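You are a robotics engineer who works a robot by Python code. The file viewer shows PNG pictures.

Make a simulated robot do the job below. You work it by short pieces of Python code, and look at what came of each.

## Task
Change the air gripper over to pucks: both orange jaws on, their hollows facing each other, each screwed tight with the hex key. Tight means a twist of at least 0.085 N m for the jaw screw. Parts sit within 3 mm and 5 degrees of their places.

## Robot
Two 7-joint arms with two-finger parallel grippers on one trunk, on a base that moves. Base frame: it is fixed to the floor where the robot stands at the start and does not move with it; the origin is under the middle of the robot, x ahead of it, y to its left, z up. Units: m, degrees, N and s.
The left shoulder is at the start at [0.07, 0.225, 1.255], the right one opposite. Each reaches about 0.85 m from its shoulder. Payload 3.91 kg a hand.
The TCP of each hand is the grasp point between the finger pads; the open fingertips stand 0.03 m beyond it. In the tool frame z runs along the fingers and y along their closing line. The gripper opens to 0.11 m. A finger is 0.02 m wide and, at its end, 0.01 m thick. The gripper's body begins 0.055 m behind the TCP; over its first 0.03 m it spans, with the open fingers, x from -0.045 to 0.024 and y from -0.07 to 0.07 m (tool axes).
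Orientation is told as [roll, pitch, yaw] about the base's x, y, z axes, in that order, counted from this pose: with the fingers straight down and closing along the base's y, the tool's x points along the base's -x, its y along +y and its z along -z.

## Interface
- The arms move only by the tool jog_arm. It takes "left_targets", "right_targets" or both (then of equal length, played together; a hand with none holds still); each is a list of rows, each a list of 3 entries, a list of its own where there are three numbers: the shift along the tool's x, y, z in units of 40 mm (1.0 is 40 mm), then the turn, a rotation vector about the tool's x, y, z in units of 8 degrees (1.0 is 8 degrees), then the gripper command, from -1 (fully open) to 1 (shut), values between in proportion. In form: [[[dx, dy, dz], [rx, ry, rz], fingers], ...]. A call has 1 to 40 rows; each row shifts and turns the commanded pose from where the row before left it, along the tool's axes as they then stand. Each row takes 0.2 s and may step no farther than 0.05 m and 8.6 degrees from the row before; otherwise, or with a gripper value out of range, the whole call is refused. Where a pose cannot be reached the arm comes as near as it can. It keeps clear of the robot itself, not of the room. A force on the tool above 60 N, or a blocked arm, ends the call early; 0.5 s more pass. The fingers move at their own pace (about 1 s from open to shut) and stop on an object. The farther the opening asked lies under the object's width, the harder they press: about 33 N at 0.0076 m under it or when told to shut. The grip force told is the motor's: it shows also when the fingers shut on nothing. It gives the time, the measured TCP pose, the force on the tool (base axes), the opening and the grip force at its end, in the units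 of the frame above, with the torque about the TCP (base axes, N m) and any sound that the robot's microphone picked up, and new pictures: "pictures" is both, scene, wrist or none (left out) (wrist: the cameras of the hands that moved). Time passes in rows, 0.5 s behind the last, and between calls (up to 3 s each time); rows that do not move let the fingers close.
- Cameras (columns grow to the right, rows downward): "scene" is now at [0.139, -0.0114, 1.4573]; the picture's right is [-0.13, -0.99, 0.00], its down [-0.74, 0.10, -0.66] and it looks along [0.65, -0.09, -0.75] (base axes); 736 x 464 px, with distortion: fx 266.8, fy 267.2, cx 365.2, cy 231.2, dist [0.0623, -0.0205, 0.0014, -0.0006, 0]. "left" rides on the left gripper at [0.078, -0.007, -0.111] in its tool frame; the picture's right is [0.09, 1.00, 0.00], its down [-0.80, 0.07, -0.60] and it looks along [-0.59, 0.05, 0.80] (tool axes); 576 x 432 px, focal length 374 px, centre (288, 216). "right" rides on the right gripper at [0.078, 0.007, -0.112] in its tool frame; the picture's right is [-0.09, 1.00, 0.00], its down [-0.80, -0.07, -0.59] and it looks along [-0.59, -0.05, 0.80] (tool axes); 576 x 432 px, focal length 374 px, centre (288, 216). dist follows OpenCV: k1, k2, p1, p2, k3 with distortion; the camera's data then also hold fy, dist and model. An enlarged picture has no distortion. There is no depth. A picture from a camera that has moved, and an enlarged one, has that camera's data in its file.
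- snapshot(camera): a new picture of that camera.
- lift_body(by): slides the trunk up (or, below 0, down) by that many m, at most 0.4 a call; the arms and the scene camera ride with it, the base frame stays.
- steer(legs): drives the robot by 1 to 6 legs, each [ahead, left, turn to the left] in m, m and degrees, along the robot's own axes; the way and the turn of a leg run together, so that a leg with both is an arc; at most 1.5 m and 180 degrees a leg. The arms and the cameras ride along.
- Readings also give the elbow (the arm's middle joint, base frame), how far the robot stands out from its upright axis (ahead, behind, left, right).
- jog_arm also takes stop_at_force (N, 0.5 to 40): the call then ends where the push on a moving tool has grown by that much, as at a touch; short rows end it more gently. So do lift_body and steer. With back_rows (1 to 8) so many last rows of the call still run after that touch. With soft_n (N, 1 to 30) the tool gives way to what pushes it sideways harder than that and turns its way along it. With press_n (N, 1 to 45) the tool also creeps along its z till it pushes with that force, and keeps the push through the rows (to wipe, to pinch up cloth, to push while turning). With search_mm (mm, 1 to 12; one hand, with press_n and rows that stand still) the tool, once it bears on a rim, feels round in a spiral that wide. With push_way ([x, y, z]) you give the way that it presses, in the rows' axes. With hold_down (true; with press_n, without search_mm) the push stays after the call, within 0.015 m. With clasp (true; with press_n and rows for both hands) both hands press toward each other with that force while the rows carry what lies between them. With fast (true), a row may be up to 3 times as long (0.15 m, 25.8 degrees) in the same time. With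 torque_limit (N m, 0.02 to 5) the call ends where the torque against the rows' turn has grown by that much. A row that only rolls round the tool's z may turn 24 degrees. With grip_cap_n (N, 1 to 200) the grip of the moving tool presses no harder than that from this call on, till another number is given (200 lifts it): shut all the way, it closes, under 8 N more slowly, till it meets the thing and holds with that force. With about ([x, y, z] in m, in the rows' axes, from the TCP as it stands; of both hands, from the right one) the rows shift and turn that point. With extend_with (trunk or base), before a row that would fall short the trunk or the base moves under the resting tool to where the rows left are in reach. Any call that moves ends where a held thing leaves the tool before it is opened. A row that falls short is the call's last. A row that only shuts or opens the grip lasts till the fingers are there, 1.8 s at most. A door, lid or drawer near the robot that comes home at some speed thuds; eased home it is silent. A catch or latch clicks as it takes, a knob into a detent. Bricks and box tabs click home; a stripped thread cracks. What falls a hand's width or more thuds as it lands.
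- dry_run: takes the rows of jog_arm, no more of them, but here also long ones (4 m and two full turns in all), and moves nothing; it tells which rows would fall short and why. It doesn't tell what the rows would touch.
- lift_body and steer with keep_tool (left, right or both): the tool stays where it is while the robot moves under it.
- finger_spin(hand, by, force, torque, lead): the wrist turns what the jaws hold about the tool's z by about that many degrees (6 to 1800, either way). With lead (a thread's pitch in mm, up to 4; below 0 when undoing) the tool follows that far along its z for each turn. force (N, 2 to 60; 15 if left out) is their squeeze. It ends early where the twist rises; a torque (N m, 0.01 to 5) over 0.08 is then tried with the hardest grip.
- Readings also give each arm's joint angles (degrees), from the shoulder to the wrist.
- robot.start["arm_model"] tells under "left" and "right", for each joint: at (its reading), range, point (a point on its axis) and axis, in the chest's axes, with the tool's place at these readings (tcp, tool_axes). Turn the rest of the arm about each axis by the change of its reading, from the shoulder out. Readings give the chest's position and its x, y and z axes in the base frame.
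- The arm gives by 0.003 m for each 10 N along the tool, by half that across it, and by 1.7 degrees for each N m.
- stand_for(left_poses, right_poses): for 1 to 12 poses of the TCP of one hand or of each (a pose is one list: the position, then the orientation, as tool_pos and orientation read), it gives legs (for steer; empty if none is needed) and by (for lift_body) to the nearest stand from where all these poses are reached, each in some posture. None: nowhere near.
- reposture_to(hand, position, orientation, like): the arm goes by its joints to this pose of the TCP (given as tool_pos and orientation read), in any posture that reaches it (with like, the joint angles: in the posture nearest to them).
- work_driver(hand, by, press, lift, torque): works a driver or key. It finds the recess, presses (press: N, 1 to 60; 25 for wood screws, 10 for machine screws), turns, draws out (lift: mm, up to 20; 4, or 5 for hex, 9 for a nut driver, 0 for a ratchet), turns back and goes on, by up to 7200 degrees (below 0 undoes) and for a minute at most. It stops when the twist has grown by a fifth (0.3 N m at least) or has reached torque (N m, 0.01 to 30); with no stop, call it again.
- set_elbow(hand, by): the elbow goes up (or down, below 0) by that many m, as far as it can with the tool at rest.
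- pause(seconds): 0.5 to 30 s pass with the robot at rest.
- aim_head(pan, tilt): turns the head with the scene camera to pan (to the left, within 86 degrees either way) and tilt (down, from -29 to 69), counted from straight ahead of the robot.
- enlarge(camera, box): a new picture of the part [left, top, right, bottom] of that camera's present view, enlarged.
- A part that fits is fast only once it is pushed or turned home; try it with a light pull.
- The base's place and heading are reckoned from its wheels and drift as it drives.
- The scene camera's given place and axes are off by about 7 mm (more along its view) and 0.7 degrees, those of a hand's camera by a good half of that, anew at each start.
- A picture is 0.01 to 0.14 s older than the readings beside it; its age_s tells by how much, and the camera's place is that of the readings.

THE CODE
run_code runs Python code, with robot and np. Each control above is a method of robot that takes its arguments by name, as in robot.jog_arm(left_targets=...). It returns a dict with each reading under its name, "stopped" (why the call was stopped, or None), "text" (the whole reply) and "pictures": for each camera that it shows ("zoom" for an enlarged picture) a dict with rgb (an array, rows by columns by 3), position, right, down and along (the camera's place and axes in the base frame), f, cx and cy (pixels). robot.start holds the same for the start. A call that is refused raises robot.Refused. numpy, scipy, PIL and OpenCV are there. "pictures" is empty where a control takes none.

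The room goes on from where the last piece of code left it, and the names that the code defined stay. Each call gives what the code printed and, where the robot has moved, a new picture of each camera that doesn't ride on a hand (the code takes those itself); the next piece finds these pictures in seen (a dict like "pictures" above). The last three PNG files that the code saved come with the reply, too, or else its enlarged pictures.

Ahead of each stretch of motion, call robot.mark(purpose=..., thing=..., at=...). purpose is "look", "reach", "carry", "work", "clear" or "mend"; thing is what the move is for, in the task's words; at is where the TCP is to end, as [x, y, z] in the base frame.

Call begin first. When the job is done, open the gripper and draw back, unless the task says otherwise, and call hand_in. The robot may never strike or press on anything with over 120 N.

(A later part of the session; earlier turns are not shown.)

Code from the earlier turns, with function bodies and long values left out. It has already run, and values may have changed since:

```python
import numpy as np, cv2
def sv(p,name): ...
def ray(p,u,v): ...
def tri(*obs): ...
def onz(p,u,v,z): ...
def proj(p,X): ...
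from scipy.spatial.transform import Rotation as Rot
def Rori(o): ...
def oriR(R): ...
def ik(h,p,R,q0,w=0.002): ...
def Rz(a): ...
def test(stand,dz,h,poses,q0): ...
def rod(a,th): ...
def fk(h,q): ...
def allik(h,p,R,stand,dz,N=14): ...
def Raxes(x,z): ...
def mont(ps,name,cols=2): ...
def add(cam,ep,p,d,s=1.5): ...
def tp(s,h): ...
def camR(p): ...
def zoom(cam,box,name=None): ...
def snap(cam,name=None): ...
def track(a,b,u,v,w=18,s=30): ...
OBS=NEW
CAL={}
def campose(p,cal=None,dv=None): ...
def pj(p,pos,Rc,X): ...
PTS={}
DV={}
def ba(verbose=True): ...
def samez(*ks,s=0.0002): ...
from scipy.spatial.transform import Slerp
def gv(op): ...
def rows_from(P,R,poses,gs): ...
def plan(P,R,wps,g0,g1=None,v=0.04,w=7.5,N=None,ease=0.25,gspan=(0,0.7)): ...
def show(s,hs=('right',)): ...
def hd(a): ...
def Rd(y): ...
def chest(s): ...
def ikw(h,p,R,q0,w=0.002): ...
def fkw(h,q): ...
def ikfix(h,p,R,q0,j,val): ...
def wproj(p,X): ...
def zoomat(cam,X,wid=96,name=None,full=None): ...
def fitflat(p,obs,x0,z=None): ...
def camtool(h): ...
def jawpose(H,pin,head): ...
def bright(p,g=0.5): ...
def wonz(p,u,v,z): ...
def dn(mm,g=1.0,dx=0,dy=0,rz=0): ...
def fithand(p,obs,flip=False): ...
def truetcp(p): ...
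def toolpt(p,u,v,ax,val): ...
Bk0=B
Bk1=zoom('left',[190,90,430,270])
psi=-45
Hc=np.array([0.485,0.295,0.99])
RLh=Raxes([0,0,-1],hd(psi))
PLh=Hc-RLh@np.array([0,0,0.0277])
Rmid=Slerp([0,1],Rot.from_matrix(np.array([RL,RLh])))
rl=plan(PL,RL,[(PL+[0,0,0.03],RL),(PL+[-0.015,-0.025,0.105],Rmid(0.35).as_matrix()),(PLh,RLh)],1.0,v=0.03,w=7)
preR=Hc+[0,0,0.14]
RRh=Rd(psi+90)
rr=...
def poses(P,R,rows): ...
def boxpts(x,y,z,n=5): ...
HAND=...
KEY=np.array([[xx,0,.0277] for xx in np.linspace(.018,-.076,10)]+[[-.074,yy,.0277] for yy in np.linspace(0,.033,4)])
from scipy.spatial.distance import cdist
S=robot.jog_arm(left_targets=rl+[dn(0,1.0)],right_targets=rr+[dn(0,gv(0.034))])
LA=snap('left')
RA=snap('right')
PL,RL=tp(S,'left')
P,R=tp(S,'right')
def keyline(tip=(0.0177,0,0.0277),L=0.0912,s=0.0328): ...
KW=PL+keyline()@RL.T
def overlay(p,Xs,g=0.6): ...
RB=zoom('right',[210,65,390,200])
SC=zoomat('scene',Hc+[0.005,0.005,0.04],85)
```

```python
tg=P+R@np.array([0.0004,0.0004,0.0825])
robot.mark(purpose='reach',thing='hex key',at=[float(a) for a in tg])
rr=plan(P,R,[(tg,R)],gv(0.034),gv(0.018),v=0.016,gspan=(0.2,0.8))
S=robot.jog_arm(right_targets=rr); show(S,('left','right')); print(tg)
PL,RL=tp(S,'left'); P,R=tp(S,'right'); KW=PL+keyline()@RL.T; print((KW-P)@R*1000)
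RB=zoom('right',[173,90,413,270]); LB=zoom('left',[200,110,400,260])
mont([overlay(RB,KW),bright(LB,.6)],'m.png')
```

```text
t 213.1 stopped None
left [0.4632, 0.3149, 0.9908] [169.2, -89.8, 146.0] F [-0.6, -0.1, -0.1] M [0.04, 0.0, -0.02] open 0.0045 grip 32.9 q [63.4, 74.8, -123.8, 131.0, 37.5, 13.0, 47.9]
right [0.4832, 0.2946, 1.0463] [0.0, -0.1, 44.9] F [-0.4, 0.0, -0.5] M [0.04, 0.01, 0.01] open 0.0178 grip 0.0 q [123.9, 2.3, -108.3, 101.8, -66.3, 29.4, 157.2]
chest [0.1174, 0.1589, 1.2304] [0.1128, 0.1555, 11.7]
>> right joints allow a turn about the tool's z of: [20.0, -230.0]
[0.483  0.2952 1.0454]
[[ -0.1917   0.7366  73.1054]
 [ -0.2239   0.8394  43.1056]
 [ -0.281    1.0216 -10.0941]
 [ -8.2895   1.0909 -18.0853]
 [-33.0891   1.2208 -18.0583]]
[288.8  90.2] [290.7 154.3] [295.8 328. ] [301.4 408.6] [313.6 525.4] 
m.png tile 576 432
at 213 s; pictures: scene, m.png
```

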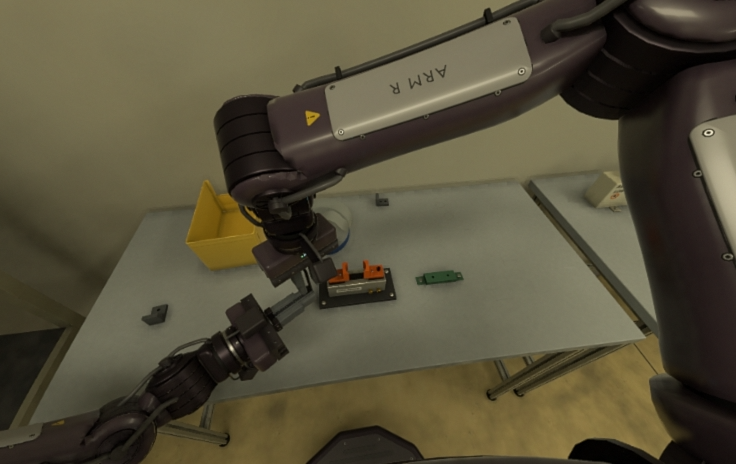

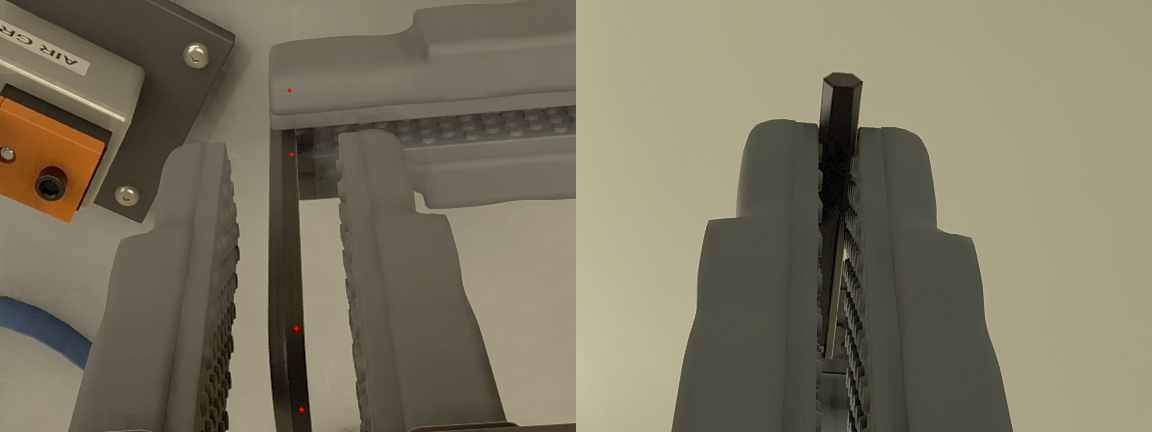

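```python
S=robot.jog_arm(right_targets=[dn(0,gv(0.012),dy=-0.4),dn(0,1.0)]); show(S,('left','right'))
HO=dict(L=tp(S,'left'),R=tp(S,'right'))
if S['right_opening']>0.003 and S['right_gripper_force']>25:
    gl=gv(0.03)
    robot.mark(purpose='clear',thing='hex key',at=[float(a) for a in HO['L'][0]-0.06*hd(psi)])
    S=robot.jog_arm(left_targets=[dn(0,gl),dn(-4,gl),dn(-12,gl),dn(-16,gl),dn(-16,gl),dn(-9,gl),dn(-3,gl)]); show(S,('left','right'))
    LA=snap('left'); RA=snap('right'); RB=zoom('right',[233,100,353,190]); LB=zoom('left',[200,50,400,200])
    mont([LA,RA,bright(LB,.6),bright(RB,.5)],'m.png')
```

```text
t 214.4 stopped None
left [0.4631, 0.3149, 0.9907] [167.9, -89.8, 147.1] F [-0.5, 1.2, 0.2] M [0.03, 0.03, 0.04] open 0.0045 grip 33.2 q [63.4, 74.9, -123.8, 131.0, 37.4, 13.0, 47.9]
right [0.4834, 0.2945, 1.0464] [-0.1, 0.1, 44.9] F [-0.4, 0.6, 1.0] M [0.0, -0.04, 0.01] open 0.0046 grip 33.1 q [123.9, 2.1, -108.3, 101.6, -66.4, 29.7, 157.0]
chest [0.1174, 0.1589, 1.2304] [0.1128, 0.1555, 11.7]
>> right joints allow a turn about the tool's z of: [20.0, -230.0]
t 216.6 stopped None
left [0.4214, 0.3549, 0.9921] [-163.2, -89.8, 118.4] F [-0.8, 0.1, -0.4] M [0.0, 0.0, -0.02] open 0.0306 grip 0.0 q [61.6, 88.0, -125.7, 133.9, 34.2, 24.1, 45.9]
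right [0.4836, 0.2947, 1.0466] [-0.1, 0.1, 44.9] F [-0.5, 0.7, 0.7] M [0.01, -0.03, -0.01] open 0.0045 grip 32.3 q [123.9, 2.2, -108.4, 101.5, -66.4, 29.8, 156.9]
chest [0.1169, 0.159, 1.2304] [0.1128, 0.1555, 11.7]
>> left joints allow a turn about the tool's z of: [210.0, -120.0]
m.png tile 576 432
at 217 s; pictures: scene, m.png
```

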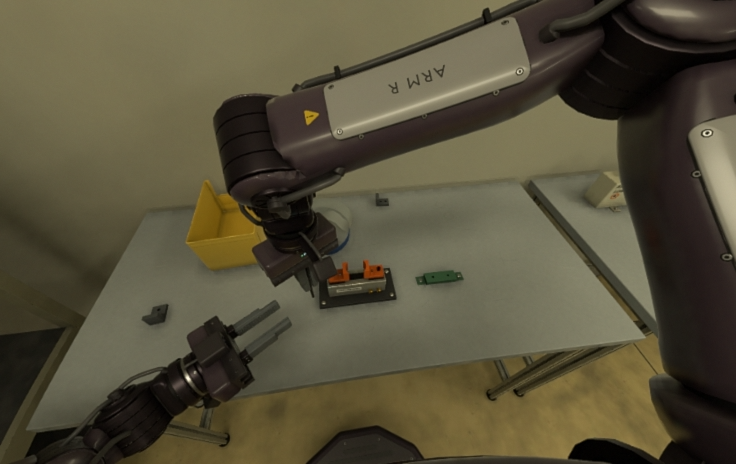

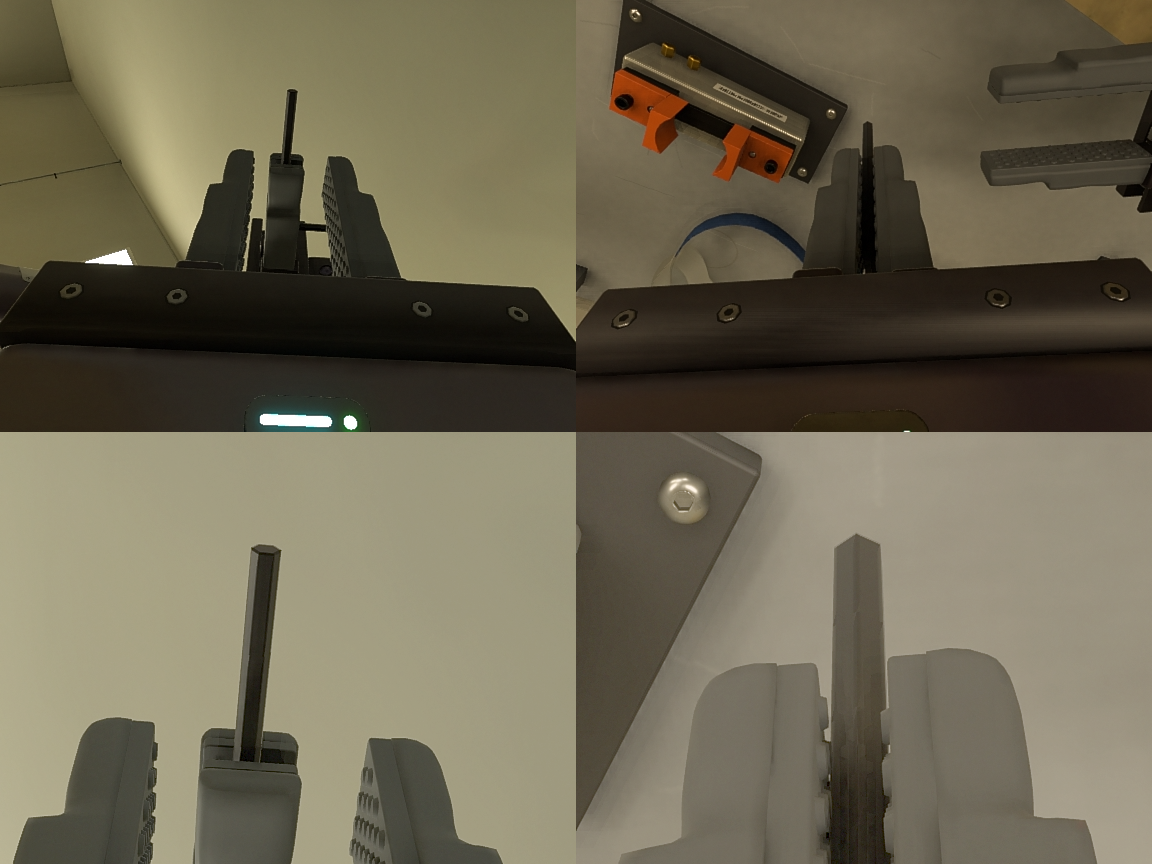

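```python
P,R=tp(S,'right')
def inplane(p,u,v,P,R,ax,val):
    pos,Rc=campose(p,CAL,DV.get(p['view'])); d=R.T@Rc@np.array([(u-p['cx'])/p['f'],(v-p['cy'])/p['f'],1]); o=R.T@(pos-P); return o+d*(val-o[ax])/d[ax]
print('tip',inplane(LB,266,117,P,R,1,0)*1000,'mid',inplane(LB,250,296,P,R,1,0)*1000,'finger corners',inplane(LB,201,333,P,R,1,0.006)*1000,inplane(LB,298,341,P,R,1,0.006)*1000)
print('right cam tip vertex',toolpt(RB,281,101,0,0.0029)*1000)
TIP=np.array([0.0,0.0,0.0725])
hov=PTS['SLtop']+[0,0,0.007]-Rd(102)@TIP
rows=plan(P,R,[(np.array([0.545,0.288,1.022]),Rd(80)),(hov+[0,0,0.012],Rd(102)),(hov,Rd(102))],1.0,v=0.02); print(len(rows),robot.dry_run(right_targets=rows)['text'])
robot.mark(purpose='carry',thing='hex key',at=[float(a) for a in hov])
S=robot.jog_arm(right_targets=rows+[dn(0)]); show(S); print(hov)
B=zoom('right',[243,85,339,157]); SC=zoomat('scene',PTS['SLtop'],60,'c.png'); sv({'rgb':bright(B,.5)},'b.png'); print(wproj(B,PTS['SLtop']))
```

```text
tip [ 0.4367  0.     72.6322] mid [ 0.4982  0.     35.7315] finger corners [10.1122  6.     29.6424] [-9.8863  6.     29.3032]
right cam tip vertex [ 2.9     0.0697 74.3942]
11 every row is in reach
t 219.1 stopped None
right [0.5803, 0.2795, 0.9812] [-0.3, 0.1, 102.2] F [1.5, -0.7, -0.3] M [0.02, 0.02, 0.0] open 0.0045 grip 32.6 q [123.1, -2.3, -129.9, 90.1, -48.7, 32.5, 92.4]
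chest [0.116, 0.1593, 1.2304] [0.1128, 0.1555, 11.7]
>> right joints allow a turn about the tool's z of: [90.0, -280.0]
[0.5802 0.2782 0.9817]
[300.7764 215.055 ]
at 219 s; pictures: scene, c.png, b.png
```

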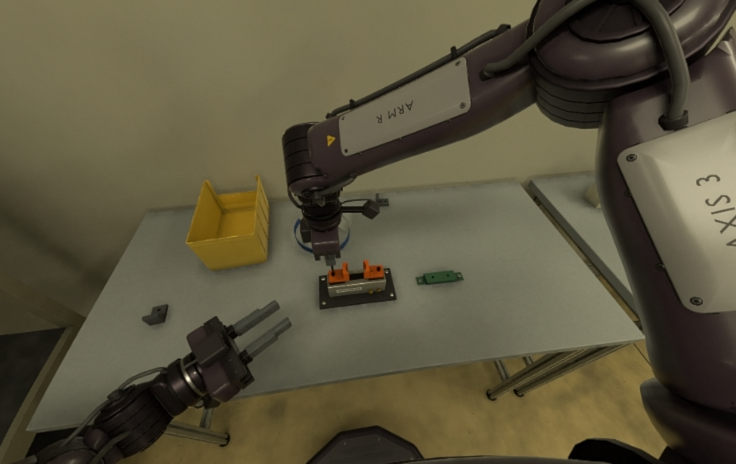

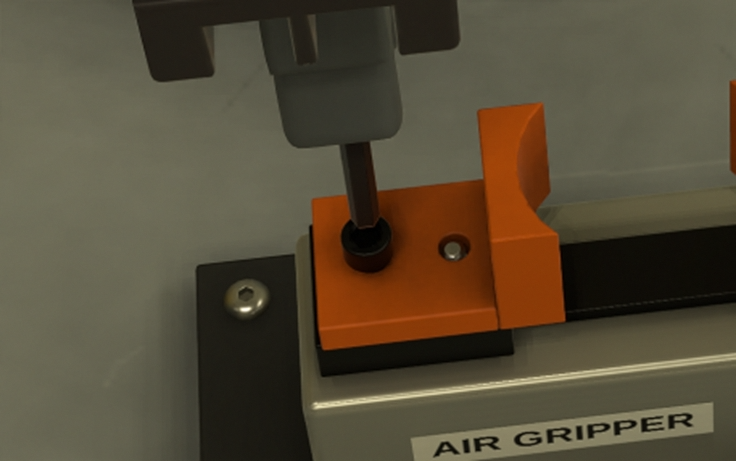

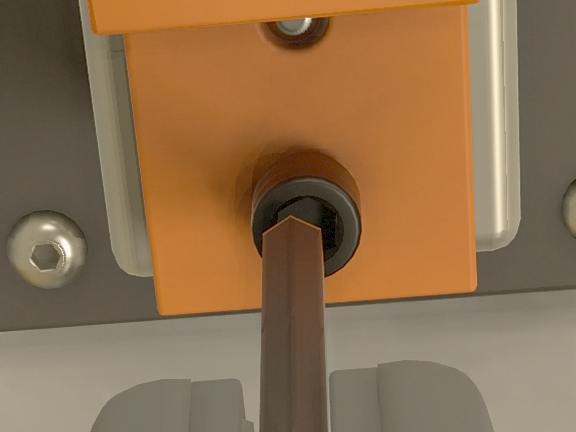

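```python
add('right',1,B,dict(SLtop=(306.5,228),sBL=(47,256)),1.5); ba(False); Pt,Rt=truetcp(B)
ho=wonz(B,306.5,228,PTS['SLtop'][2]); e=Rt.T@(ho-Pt); print(ho,e*1000,DV[B['view']][:3]*1000,toolpt(B,291,215,2,0.073)*1000-[2.9,0,0])
TIP=np.array([0.0004,0.0,0.073])
tg=ho+[0,0,0.005]-Rd(102)@TIP
robot.mark(purpose='carry',thing='hex key',at=[float(a) for a in tg])
S=robot.jog_arm(right_targets=plan(Pt,Rt,[(tg,Rd(102))],1.0,N=2)); show(S); print(tg)
B=zoom('right',[243,85,339,157]); sv({'rgb':bright(B,.5)},'b.png')
```

```text
[0.5801 0.2783 0.9023] [ 0.0093  1.1964 78.6925] [ 0.5257 -0.8231 -0.217 ] [ 0.7224  0.0989 73.    ]
t 219.8 stopped None
right [0.5802, 0.2781, 0.9808] [0.2, -0.4, 102.1] F [-0.2, -0.6, 0.1] M [0.01, -0.01, 0.03] open 0.0045 grip 32.8 q [122.8, -1.7, -129.8, 90.2, -48.4, 32.7, 92.2]
chest [0.116, 0.1592, 1.2304] [0.1128, 0.1555, 11.7]
>> right joints allow a turn about the tool's z of: [90.0, -280.0]
[0.58   0.2787 0.9803]
at 220 s; pictures: scene, b.png
```

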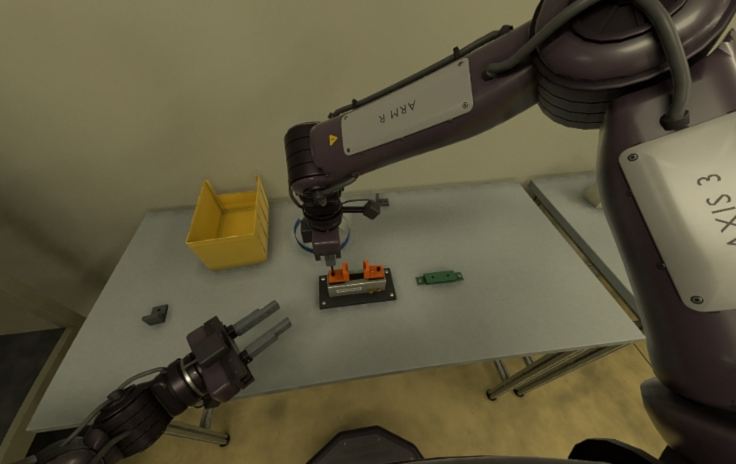

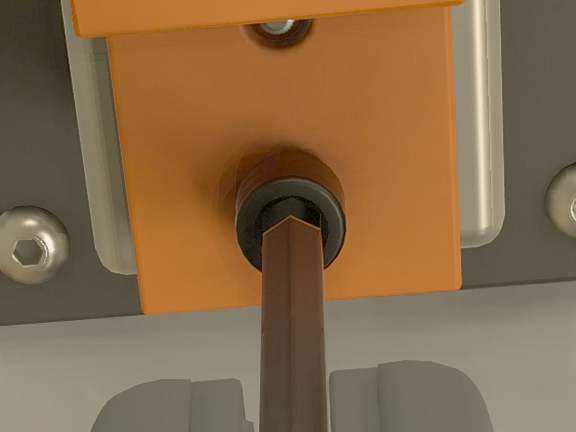

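```python
robot.mark(purpose='work',thing='left jaw screw',at=[float(a) for a in tg-[0,0,0.010]])
S=robot.work_driver(hand='right',by=1800,press=10,lift=5,torque=0.14); show(S); print(S['text'])
A=snap('right'); B=zoom('right',[233,85,353,175]); SC=zoomat('scene',PTS['SLtop'],70,'c.png'); mont([A,bright(B,.5)],'m.png')
```

```text
t 283.9 stopped None
right [0.5796, 0.2785, 0.9782] [0.0, -0.2, 36.4] F [0.4, -1.1, -0.3] M [-0.01, 0.01, 0.02] open 0.0045 grip 33.0 q [96.9, 7.1, -96.7, 81.4, -84.9, 7.3, 139.6]
chest [0.1161, 0.1592, 1.2309] [0.1128, 0.1555, 11.7]
>> turned: 543.0
t: 283.9
left_tool_pos: [0.4215, 0.3554, 0.992]
left_orientation: [-168.6, -89.9, 123.9]
left_ft_force: [-0.7, -0.2, 0.0]
left_moment: [0.01, -0.01, -0.02]
left_opening: 0.0306
left_gripper_force: 0.2
left_joint angles: [61.5, 87.9, -125.8, 133.7, 34.4, 24.3, 45.8]
left_elbow: [0.091, 0.6878, 1.207]
right_tool_pos: [0.5796, 0.2785, 0.9782]
right_orientation: [0.0, -0.2, 36.4]
right_ft_force: [0.4, -1.1, -0.3]
right_moment: [-0.01, 0.01, 0.02]
right_opening: 0.0045
right_gripper_force: 33.0
right_joint angles: [96.9, 7.1, -96.7, 81.4, -84.9, 7.3, 139.6]
right_elbow: [0.525, -0.0057, 1.2641]
trunk travel left (down, up): [-0.726, 0.214]
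robot x, y, heading: [0.1128, 0.1555, 11.7]
stands out: [0.529, 0.265, 0.595, 0.304]
chest position: [0.1161, 0.1592, 1.2309]
chest axes: [[0.979, 0.2037, -0.0034], [-0.2037, 0.979, -0.0016], [0.003, 0.0023, 1.0]]
head pan, tilt: [-7.5, 48.5]
turned: 543.0
m.png tile 576 432
at 284 s; pictures: scene, c.png, m.png
```

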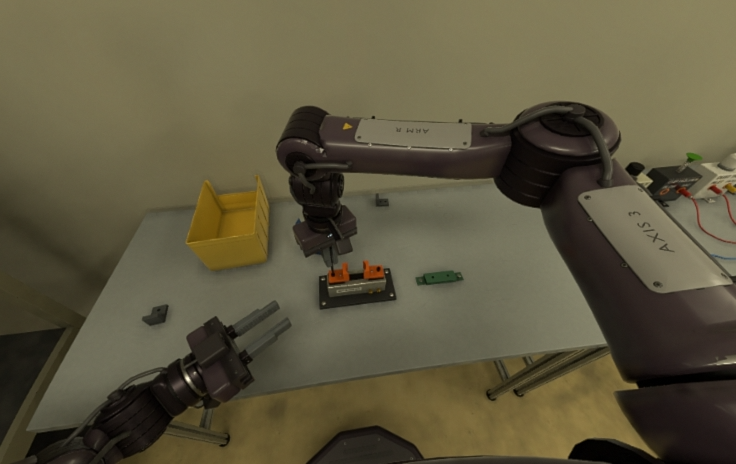

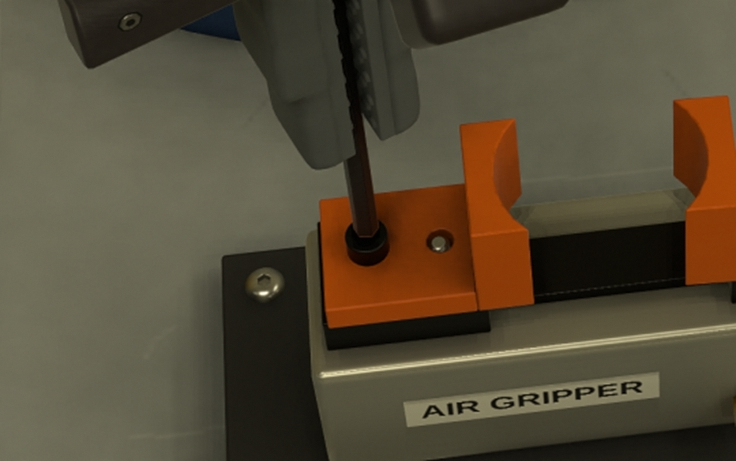

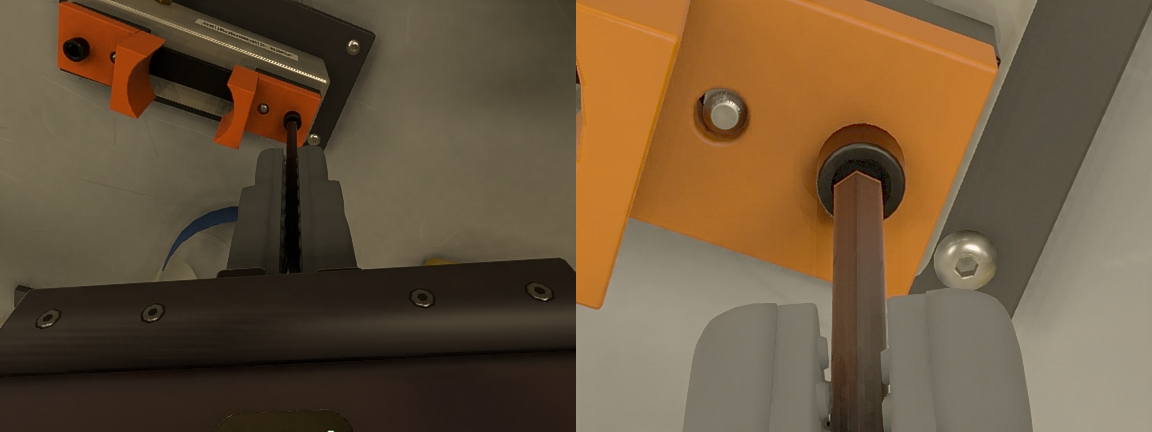

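```python
def headz(p,u,v,xy):
    pos,Rc=campose(p,CAL,DV.get(p['view'])); d=Rc@np.array([(u-p['cx'])/p['f'],(v-p['cy'])/p['f'],1]); s_=((np.array(xy[:2])-pos[:2])@d[:2])/(d[:2]@d[:2]); return pos+d*s_
add('right',1,B,dict(sBL=(391,266),pinL=(148,110),SLtop2=(285,183)),1.5); add('scene',1,SC,dict(sBL=(264,281),pinL=(439,242),SLtop2=(366,240)),2)
ba(False); print(PTS['SLtop2'],PTS['SLtop'],PTS['JLbig'],PTS['holeL'])
Pt,Rt=truetcp(B); print(Rt.T@(PTS['SLtop2']-Pt)*1000)
robot.mark(purpose='work',thing='left jaw screw',at=[float(a) for a in tg-[0,0,0.010]])
S=robot.work_driver(hand='right',by=1080,press=10,lift=5,torque=0.14); show(S)
A=snap('right'); B=zoom('right',[233,85,353,175]); SC=zoomat('scene',PTS['SLtop'],70,'c.png'); mont([A,bright(B,.5)],'m.png')
```

```text
[0.5819 0.2798 0.8946] [0.5801 0.2785 0.9021] [0.5799 0.2784 0.8945] [0.58   0.2783 0.8873]
[-1.994   0.1146 83.5878]
t 292.0 stopped the twist has grown
right [0.5801, 0.2784, 0.9717] [-0.3, 0.2, -80.7] F [-0.2, 0.5, -0.4] M [0.04, -0.02, -0.02] open 0.0046 grip 32.6 q [116.0, 1.4, -122.8, 88.0, -58.4, 27.1, -90.8]
chest [0.1163, 0.1593, 1.2309] [0.1128, 0.1555, 11.7]
>> turned: 33.0
>> stopped: the twist has grown
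m.png tile 576 432
at 292 s; pictures: scene, c.png, m.png
```

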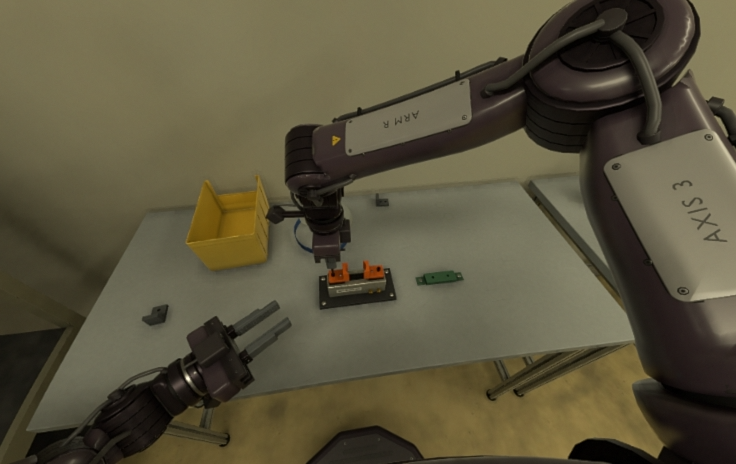

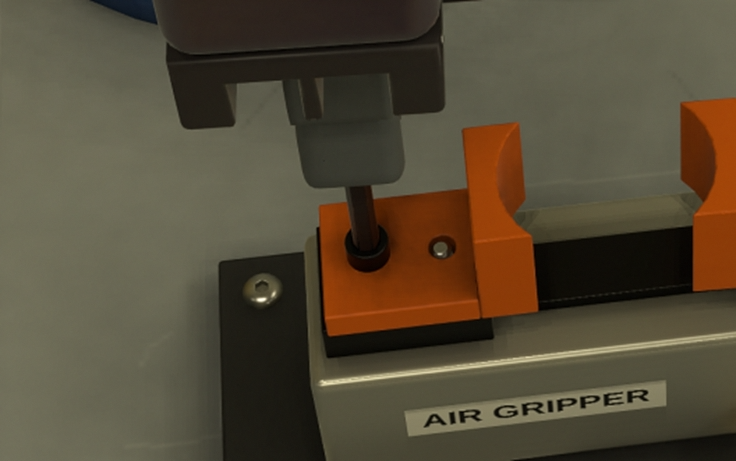

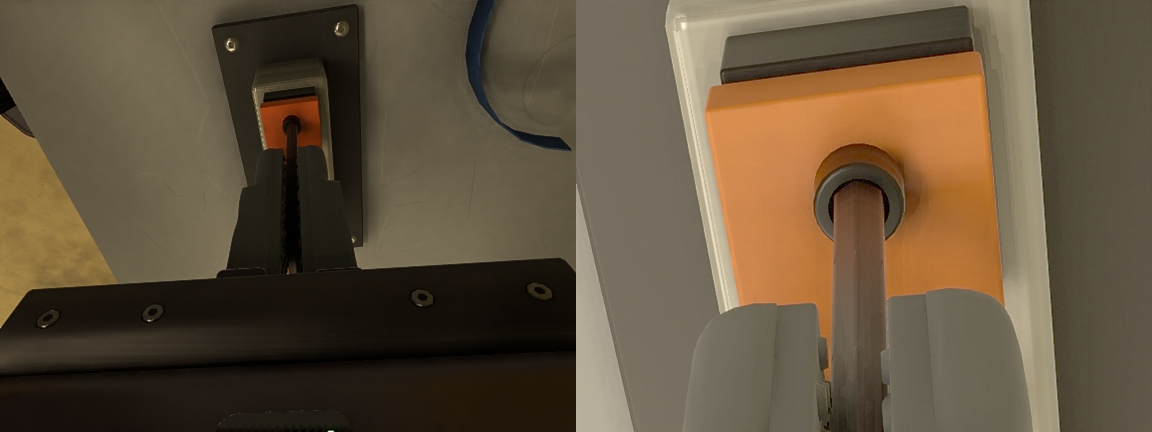

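```python
OBS[:]=[o for o in OBS if o[3]!='SLtop2']; PTS.pop('SLtop2')
P,R=tp(S,'right')
for xx in (0,0.0005): print(toolpt(B,283,202.5,0,xx)*1000, P[2]-toolpt(B,283,202.5,0,xx)[2])
print('by xy',headz(B,283,202.5,PTS['holeL']))
# head bottom rim (front edge) against plate
print('front rim top',toolpt(B,283,163.5,0,0.0053)*1000,'front rim bottom',toolpt(B,282,144,0,0.0053)*1000)
print('plate corners',wonz(B,131,111,0.8943),wonz(B,406,78,0.8943),PTS['JLc2'],PTS['JLc1'])
def meanM(n=4,h='right'):
    global S
    M=[];F=[]
    for i in range(n):
        S=robot.pause(seconds=0.5); M.append(S[h+'_moment']); F.append(S[h+'_ft_force'])
    print('M',np.array(M)[:,2],'mean',np.mean(M,0),'F',np.mean(F,0),S[h+'_tool_pos'],S[h+'_orientation']); return np.mean(M,0)
m0=meanM(4)
```

```text
[ 0.      0.0283 73.3449] 0.8983550832847107
[ 0.5     0.0633 72.1606] 0.8995394442287452
by xy [0.5797 0.2783 0.8976]
front rim top [ 5.3     0.4499 71.0022] front rim bottom [ 5.3     0.3694 76.4894]
plate corners [0.5628 0.2859 0.8943] [0.5917 0.2917 0.8943] [0.5631 0.286  0.8941] [0.5921 0.2918 0.8945]
M [ 0.    0.    0.   -0.01] mean [-0.0275  0.     -0.0025] F [-0.075 -0.1   -0.075] [0.5799, 0.2787, 0.972] [-0.3, 0.1, -80.7]
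at 294 s; pictures: scene
```

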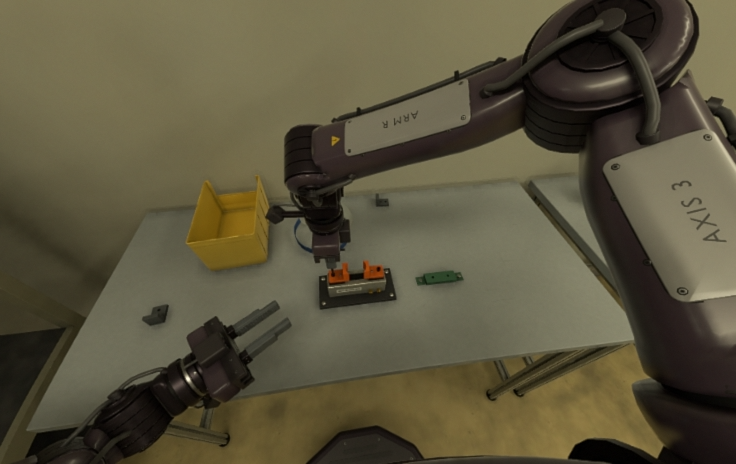

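```python
robot.mark(purpose='work',thing='left jaw screw',at=[float(a) for a in P-[0,0,0.002]])
S=robot.jog_arm(right_targets=[dn(0.6)]*3+[dn(0,rz=1.5)]*24,press_n=6,torque_limit=0.12); show(S)
m=meanM(2)
B=zoom('right',[233,85,353,175]); sv({'rgb':bright(B,.5)},'b.png')
```

```text
t 296.0 stopped stopped in row 8 (right hand): the torque grew by the amount asked; the commanded pose is now the measured one
right [0.5799, 0.2789, 0.9716] [-0.3, -0.1, -85.0] F [0.3, 0.6, -1.3] M [0.03, -0.01, 0.02] open 0.0046 grip 33.1 q [115.3, 1.3, -122.1, 87.4, -59.6, 26.8, -87.1]
chest [0.1174, 0.1573, 1.2312] [0.1128, 0.1555, 11.7]
>> right joints allow a turn about the tool's z of: [270.0, -100.0]
>> stopped in row 8 (right hand): the torque grew by the amount asked; the commanded pose is now the measured one
M [0.07 0.02] mean [-0.015  0.     0.045] F [-0.4  -0.05 -1.2 ] [0.5799, 0.2789, 0.9717] [-0.3, -0.1, -85.0]
at 297 s; pictures: scene, b.png
```

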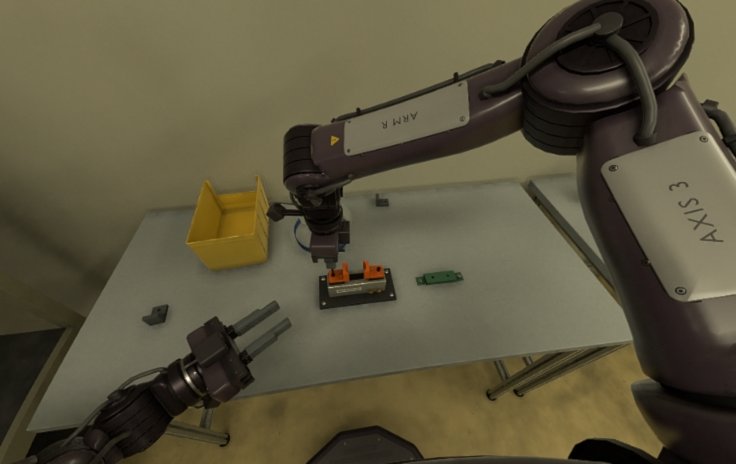

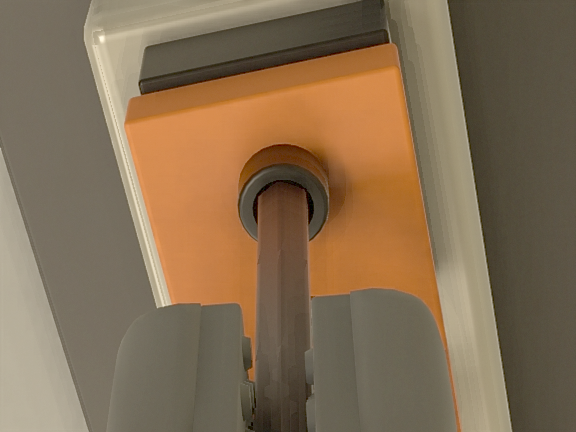

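```python
def load(target=0.115,step=0.25,nmax=8):
    global S
    for i in range(nmax):
        S=robot.jog_arm(right_targets=[dn(0,rz=step)]); a=[S['right_moment'][2]]
        for k in range(2): S=robot.pause(seconds=0.5); a.append(S['right_moment'][2])
        print(i,a,round(np.mean(a),3),S['right_orientation'],S['right_ft_force'],[l for l in S['text'].split('\n') if 'sound' in l or 'heard' in l])
        if np.mean(a)>=target: break
load()
m=meanM(4)
```

```text
0 [0.07, 0.01, 0.0] 0.027 [-0.3, -0.1, -85.0] [0.9, 0.3, -1.0] []
1 [0.03, 0.01, 0.04] 0.027 [-0.2, -0.3, -85.7] [-0.2, -0.9, -1.1] []
2 [0.04, 0.01, 0.03] 0.027 [-0.2, -0.3, -85.7] [0.2, -0.2, -0.5] []
3 [0.11, 0.1, 0.05] 0.087 [-0.3, -0.4, -85.9] [-0.3, -0.5, -0.8] []
4 [0.09, 0.09, 0.08] 0.087 [-0.3, 0.3, -86.3] [0.4, 0.4, -1.5] []
5 [0.05, 0.04, 0.02] 0.037 [-0.2, 0.2, -86.8] [0.0, -0.2, 1.8] []
6 [0.01, 0.03, 0.03] 0.023 [-0.2, 0.2, -86.8] [-0.2, -0.7, 2.0] []
7 [0.04, 0.02, 0.04] 0.033 [-0.3, 0.0, -87.2] [0.4, -0.3, -1.3] []
M [0.06 0.05 0.02 0.01] mean [-0.0175 -0.01    0.035 ] F [-0.05   0.075 -0.125] [0.5798, 0.2772, 0.9701] [-0.3, 0.0, -87.3]
at 310 s; pictures: scene
```

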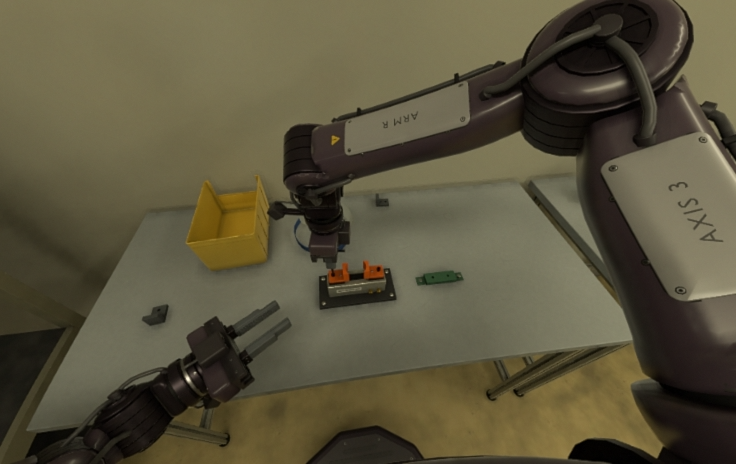

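```python
def load(target=0.12,step=2,nmax=6,press=None):
    global S
    for i in range(nmax):
        S=robot.jog_arm(right_targets=[dn(0,rz=step)]); a=[S['right_moment'][2]]; tx=S['text']
        S=robot.pause(seconds=0.5); a.append(S['right_moment'][2])
        known=('t:','left_','right_','trunk travel','robot x','stands out','chest','head pan','right joints')
        print(i,a,round(np.mean(a),3),S['right_orientation'],S['right_ft_force'],S['right_opening'],S['right_tool_pos'],[l for l in tx.split('\n') if not l.startswith(known)])
        if np.mean(a)>=target: return True
    return False
ok=load()
B=zoom('right',[233,85,353,175]); SC=zoomat('scene',PTS['SLtop'],50,'c.png'); sv({'rgb':bright(B,.5)},'b.png')
```

```text
0 [0.11, 0.09] 0.1 [-0.3, -0.1, -88.8] [0.6, -1.1, 3.0] 0.0046 [0.5792, 0.2776, 0.9711] []
1 [0.14, 0.06] 0.1 [-0.5, -0.2, -90.8] [-2.0, -0.2, 3.6] 0.0046 [0.5795, 0.2778, 0.9711] []
2 [0.2, 0.12] 0.16 [-0.5, -0.1, -92.9] [-2.9, -0.7, 1.6] 0.0046 [0.5795, 0.2775, 0.9711] []
at 313 s; pictures: scene, c.png, b.png
```

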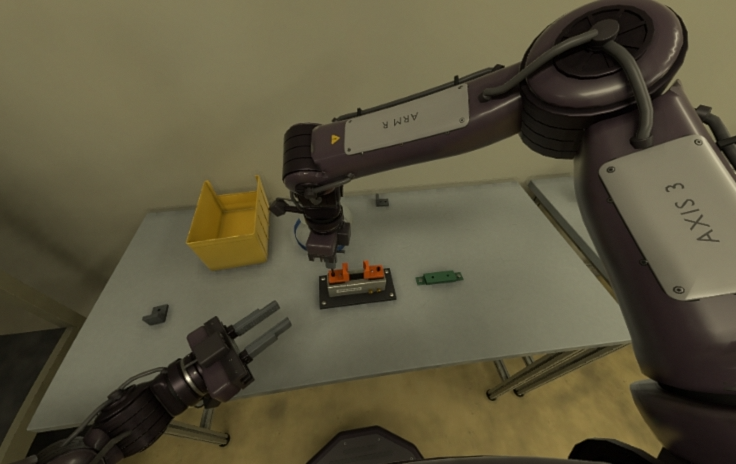

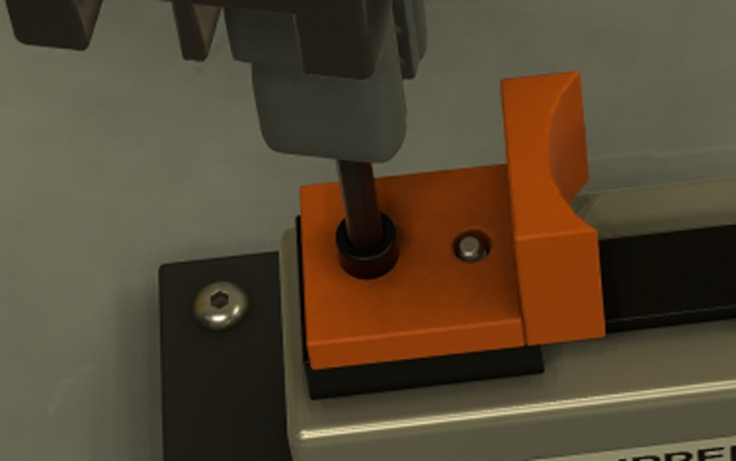

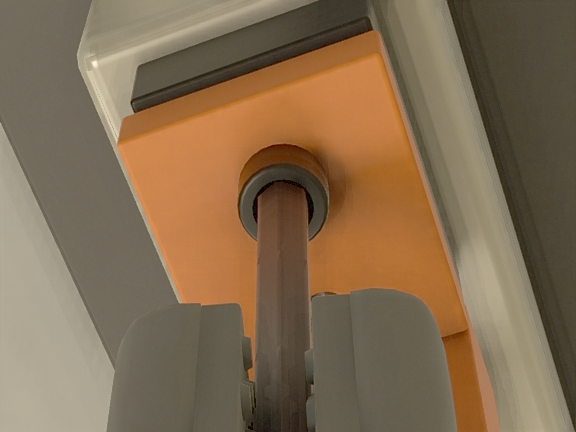

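```python
m=meanM(6)
```

```text
M [0.02 0.06 0.05 0.03 0.08 0.03] mean [-0.015  0.14   0.045] F [-2.2167 -0.3167  1.9   ] [0.5796, 0.2775, 0.9711] [-0.5, -0.1, -93.1]
at 316 s; pictures: scene
```

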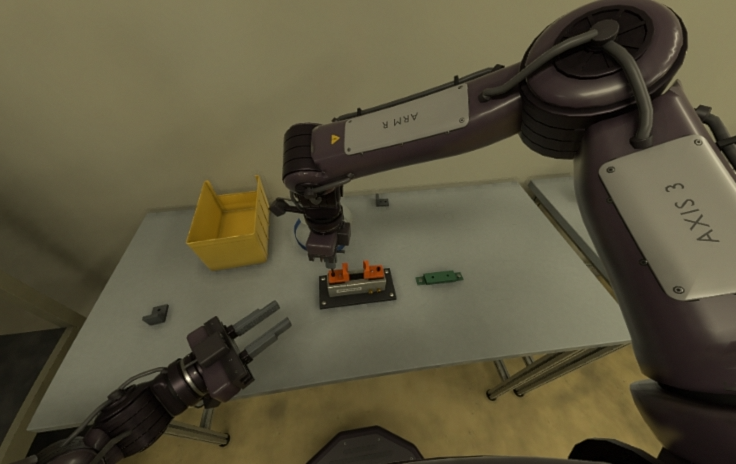

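```python
P,R=tp(S,'right')
hov=PTS['SRtop']+[0,0,0.007]-Rd(-78)@TIP
robot.mark(purpose='carry',thing='hex key',at=[float(a) for a in hov])
r0=[dn(-0.5,rz=-1),dn(-4)]; P1,R1_=poses(P,R,r0)[-1]
rows=r0+plan(P1,R1_,[(P+[0,0,0.026],Rd(-91)),(P+[0.005,-0.025,0.039],Rd(-87)),(hov+[-0.004,0.02,0.027],Rd(-81)),(hov+[0,0,0.012],Rd(-78)),(hov,Rd(-78))],1.0,v=0.018,ease=0.2); print(len(rows),robot.dry_run(right_targets=rows)['text'])
print([np.round(a+Ra@TIP,3).tolist() for a,Ra in poses(P,R,rows)])
S=robot.jog_arm(right_targets=rows+[dn(0)]); show(S); print(hov)
B=zoom('right',[243,85,339,157]); SC=zoom('scene',[318,250,398,300],'c.png'); sv({'rgb':bright(B,.5)},'b.png'); print(wproj(B,PTS['SRtop']))
```

```text
13 every row is in reach
[[0.579, 0.278, 0.899], [0.579, 0.278, 0.903], [0.579, 0.278, 0.908], [0.579, 0.278, 0.92], [0.581, 0.272, 0.931], [0.584, 0.254, 0.937], [0.588, 0.237, 0.937], [0.592, 0.22, 0.937], [0.596, 0.204, 0.936], [0.599, 0.188, 0.935], [0.602, 0.173, 0.924], [0.602, 0.173, 0.914], [0.602, 0.173, 0.909]]
t 319.0 stopped None
right [0.6033, 0.173, 0.9814] [0.3, -0.4, -78.1] F [0.4, 0.1, -0.5] M [-0.01, 0.04, 0.02] open 0.0045 grip 33.6 q [120.6, 18.2, -127.0, 100.3, -59.0, 23.4, -100.9]
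chest [0.1167, 0.1582, 1.2301] [0.1128, 0.1555, 11.7]
>> right joints allow a turn about the tool's z of: [280.0, -80.0]
[0.6025 0.1722 0.9821]
[277.2164 223.5253]
at 319 s; pictures: scene, c.png, b.png
```

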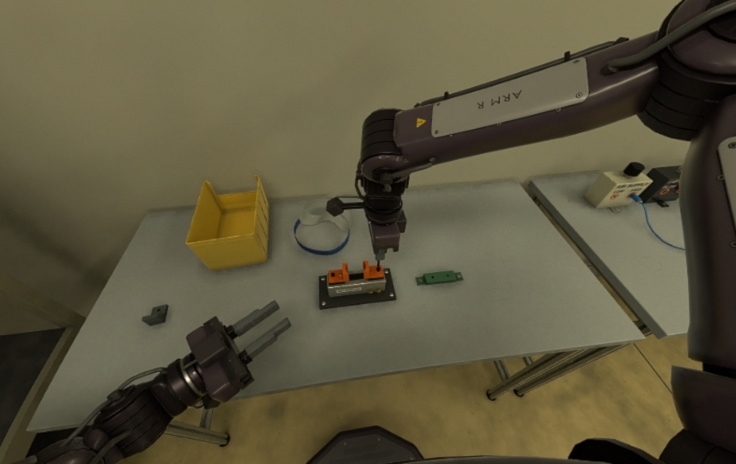

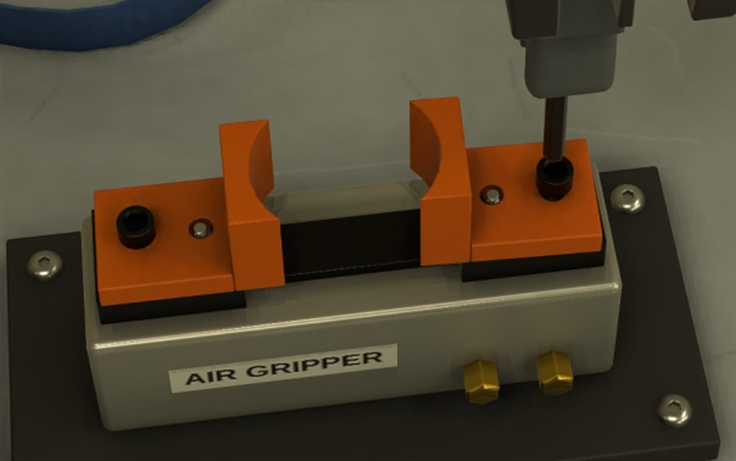

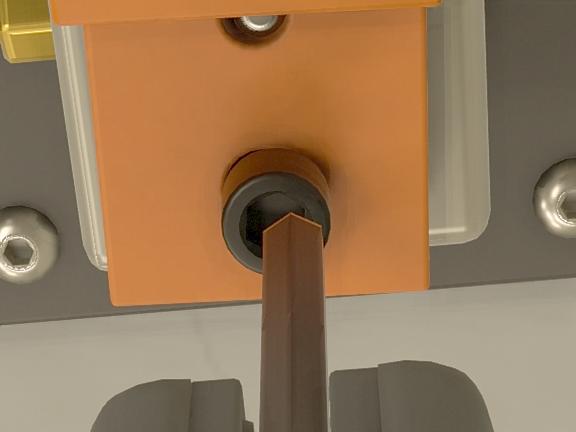

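```python
add('right',1,B,dict(SRtop=(276,224),sFR=(19,251)),1.5); ba(False); Pt,Rt=truetcp(B)
ho=wonz(B,276,224,PTS['SRtop'][2]); print(ho,Rt.T@(ho-Pt)*1000,toolpt(B,291,212,2,0.073)*1000-[2.9,0,0])
e1=wonz(B,111,306,0.8942); e2=wonz(B,429,290,0.8942); print('right jaw edge',e1,e2,np.degrees(np.arctan2(*(e2-e1)[1::-1]))+90)
TIP=np.array([0.0006,0.0,0.073])
tg=ho+[0,0,0.005]-Rd(-78)@TIP
robot.mark(purpose='carry',thing='hex key',at=[float(a) for a in tg])
S=robot.jog_arm(right_targets=plan(Pt,Rt,[(tg,Rd(-78))],1.0,N=2)); show(S); print(tg)
B0=zoom('right',[243,85,339,157])
robot.mark(purpose='work',thing='right jaw screw',at=[float(a) for a in tg-[0,0,0.010]])
S=robot.work_driver(hand='right',by=1800,press=10,lift=5,torque=0.17); show(S)
A=snap('right'); B=zoom('right',[233,85,353,175]); SC=zoomat('scene',PTS['SRtop'],70,'c.png'); mont([bright(B0,.5),bright(B,.5)],'m.png')
```

```text
[0.6023 0.1727 0.9019] [ 0.3101 -1.4806 79.442 ] [ 0.9874  0.1205 73.    ]
right jaw edge [0.5883 0.1597 0.8942] [0.6178 0.1648 0.8942] 99.88736352557837
t 319.7 stopped None
right [0.6026, 0.1713, 0.981] [-0.2, 0.2, -78.1] F [0.0, 0.1, 0.4] M [-0.01, -0.02, 0.03] open 0.0045 grip 33.3 q [120.4, 18.7, -127.1, 100.3, -58.7, 23.8, -101.3]
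chest [0.1167, 0.1579, 1.2301] [0.1128, 0.1555, 11.7]
>> right joints allow a turn about the tool's z of: [280.0, -80.0]
[0.6025 0.1721 0.9799]
t 375.4 stopped None
right [0.6012, 0.1727, 0.9793] [0.1, -0.6, 39.2] F [0.2, 0.1, -0.8] M [0.02, 0.03, 0.01] open 0.0045 grip 33.4 q [97.8, 26.3, -97.4, 95.4, -84.9, 6.2, 131.6]
chest [0.1167, 0.1579, 1.2296] [0.1128, 0.1555, 11.7]
>> turned: 654.0
m.png tile 576 432
at 375 s; pictures: scene, c.png, m.png
```

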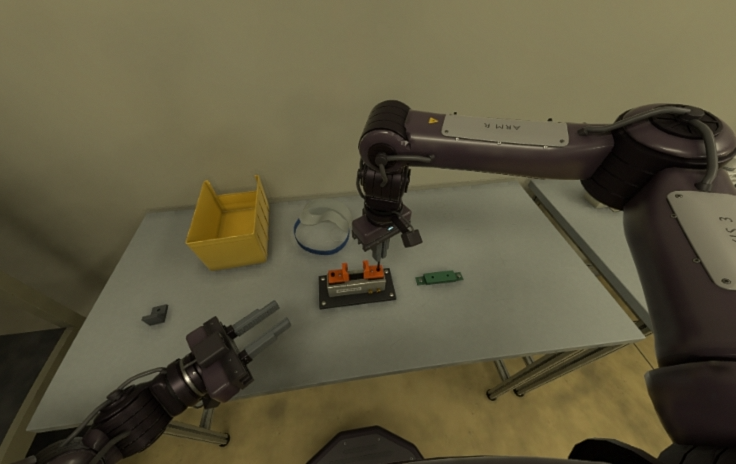

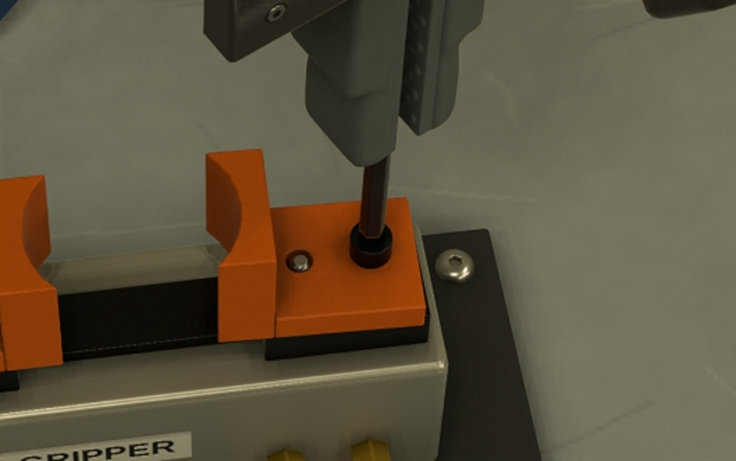

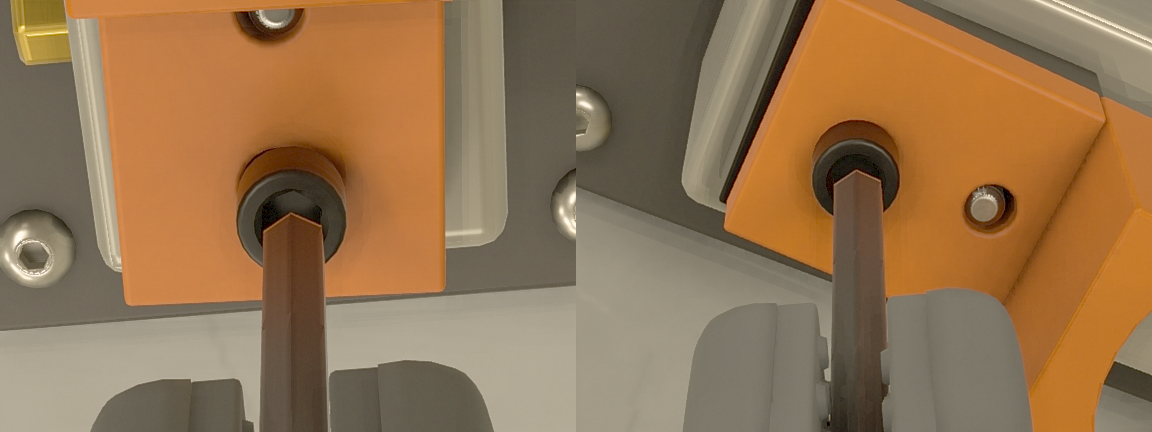

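```python
robot.mark(purpose='work',thing='right jaw screw',at=[float(a) for a in tg-[0,0,0.010]])
S=robot.work_driver(hand='right',by=1080,press=10,lift=5,torque=0.17); show(S)
A=snap('right'); B=zoom('right',[233,85,353,175]); SC=zoomat('scene',PTS['SRtop'],70,'c.png'); mont([A,bright(B,.5)],'m.png')
```

```text
t 384.0 stopped the twist has grown
right [0.6035, 0.1712, 0.9718] [-0.4, -0.1, -154.5] F [-0.5, -0.1, -1.5] M [-0.03, -0.01, -0.01] open 0.0046 grip 32.9 q [111.9, 22.4, -117.4, 98.4, -68.3, 17.5, -29.3]
chest [0.1175, 0.158, 1.2297] [0.1128, 0.1555, 11.7]
>> turned: 67.0
>> stopped: the twist has grown
m.png tile 576 432
at 384 s; pictures: scene, c.png, m.png
```

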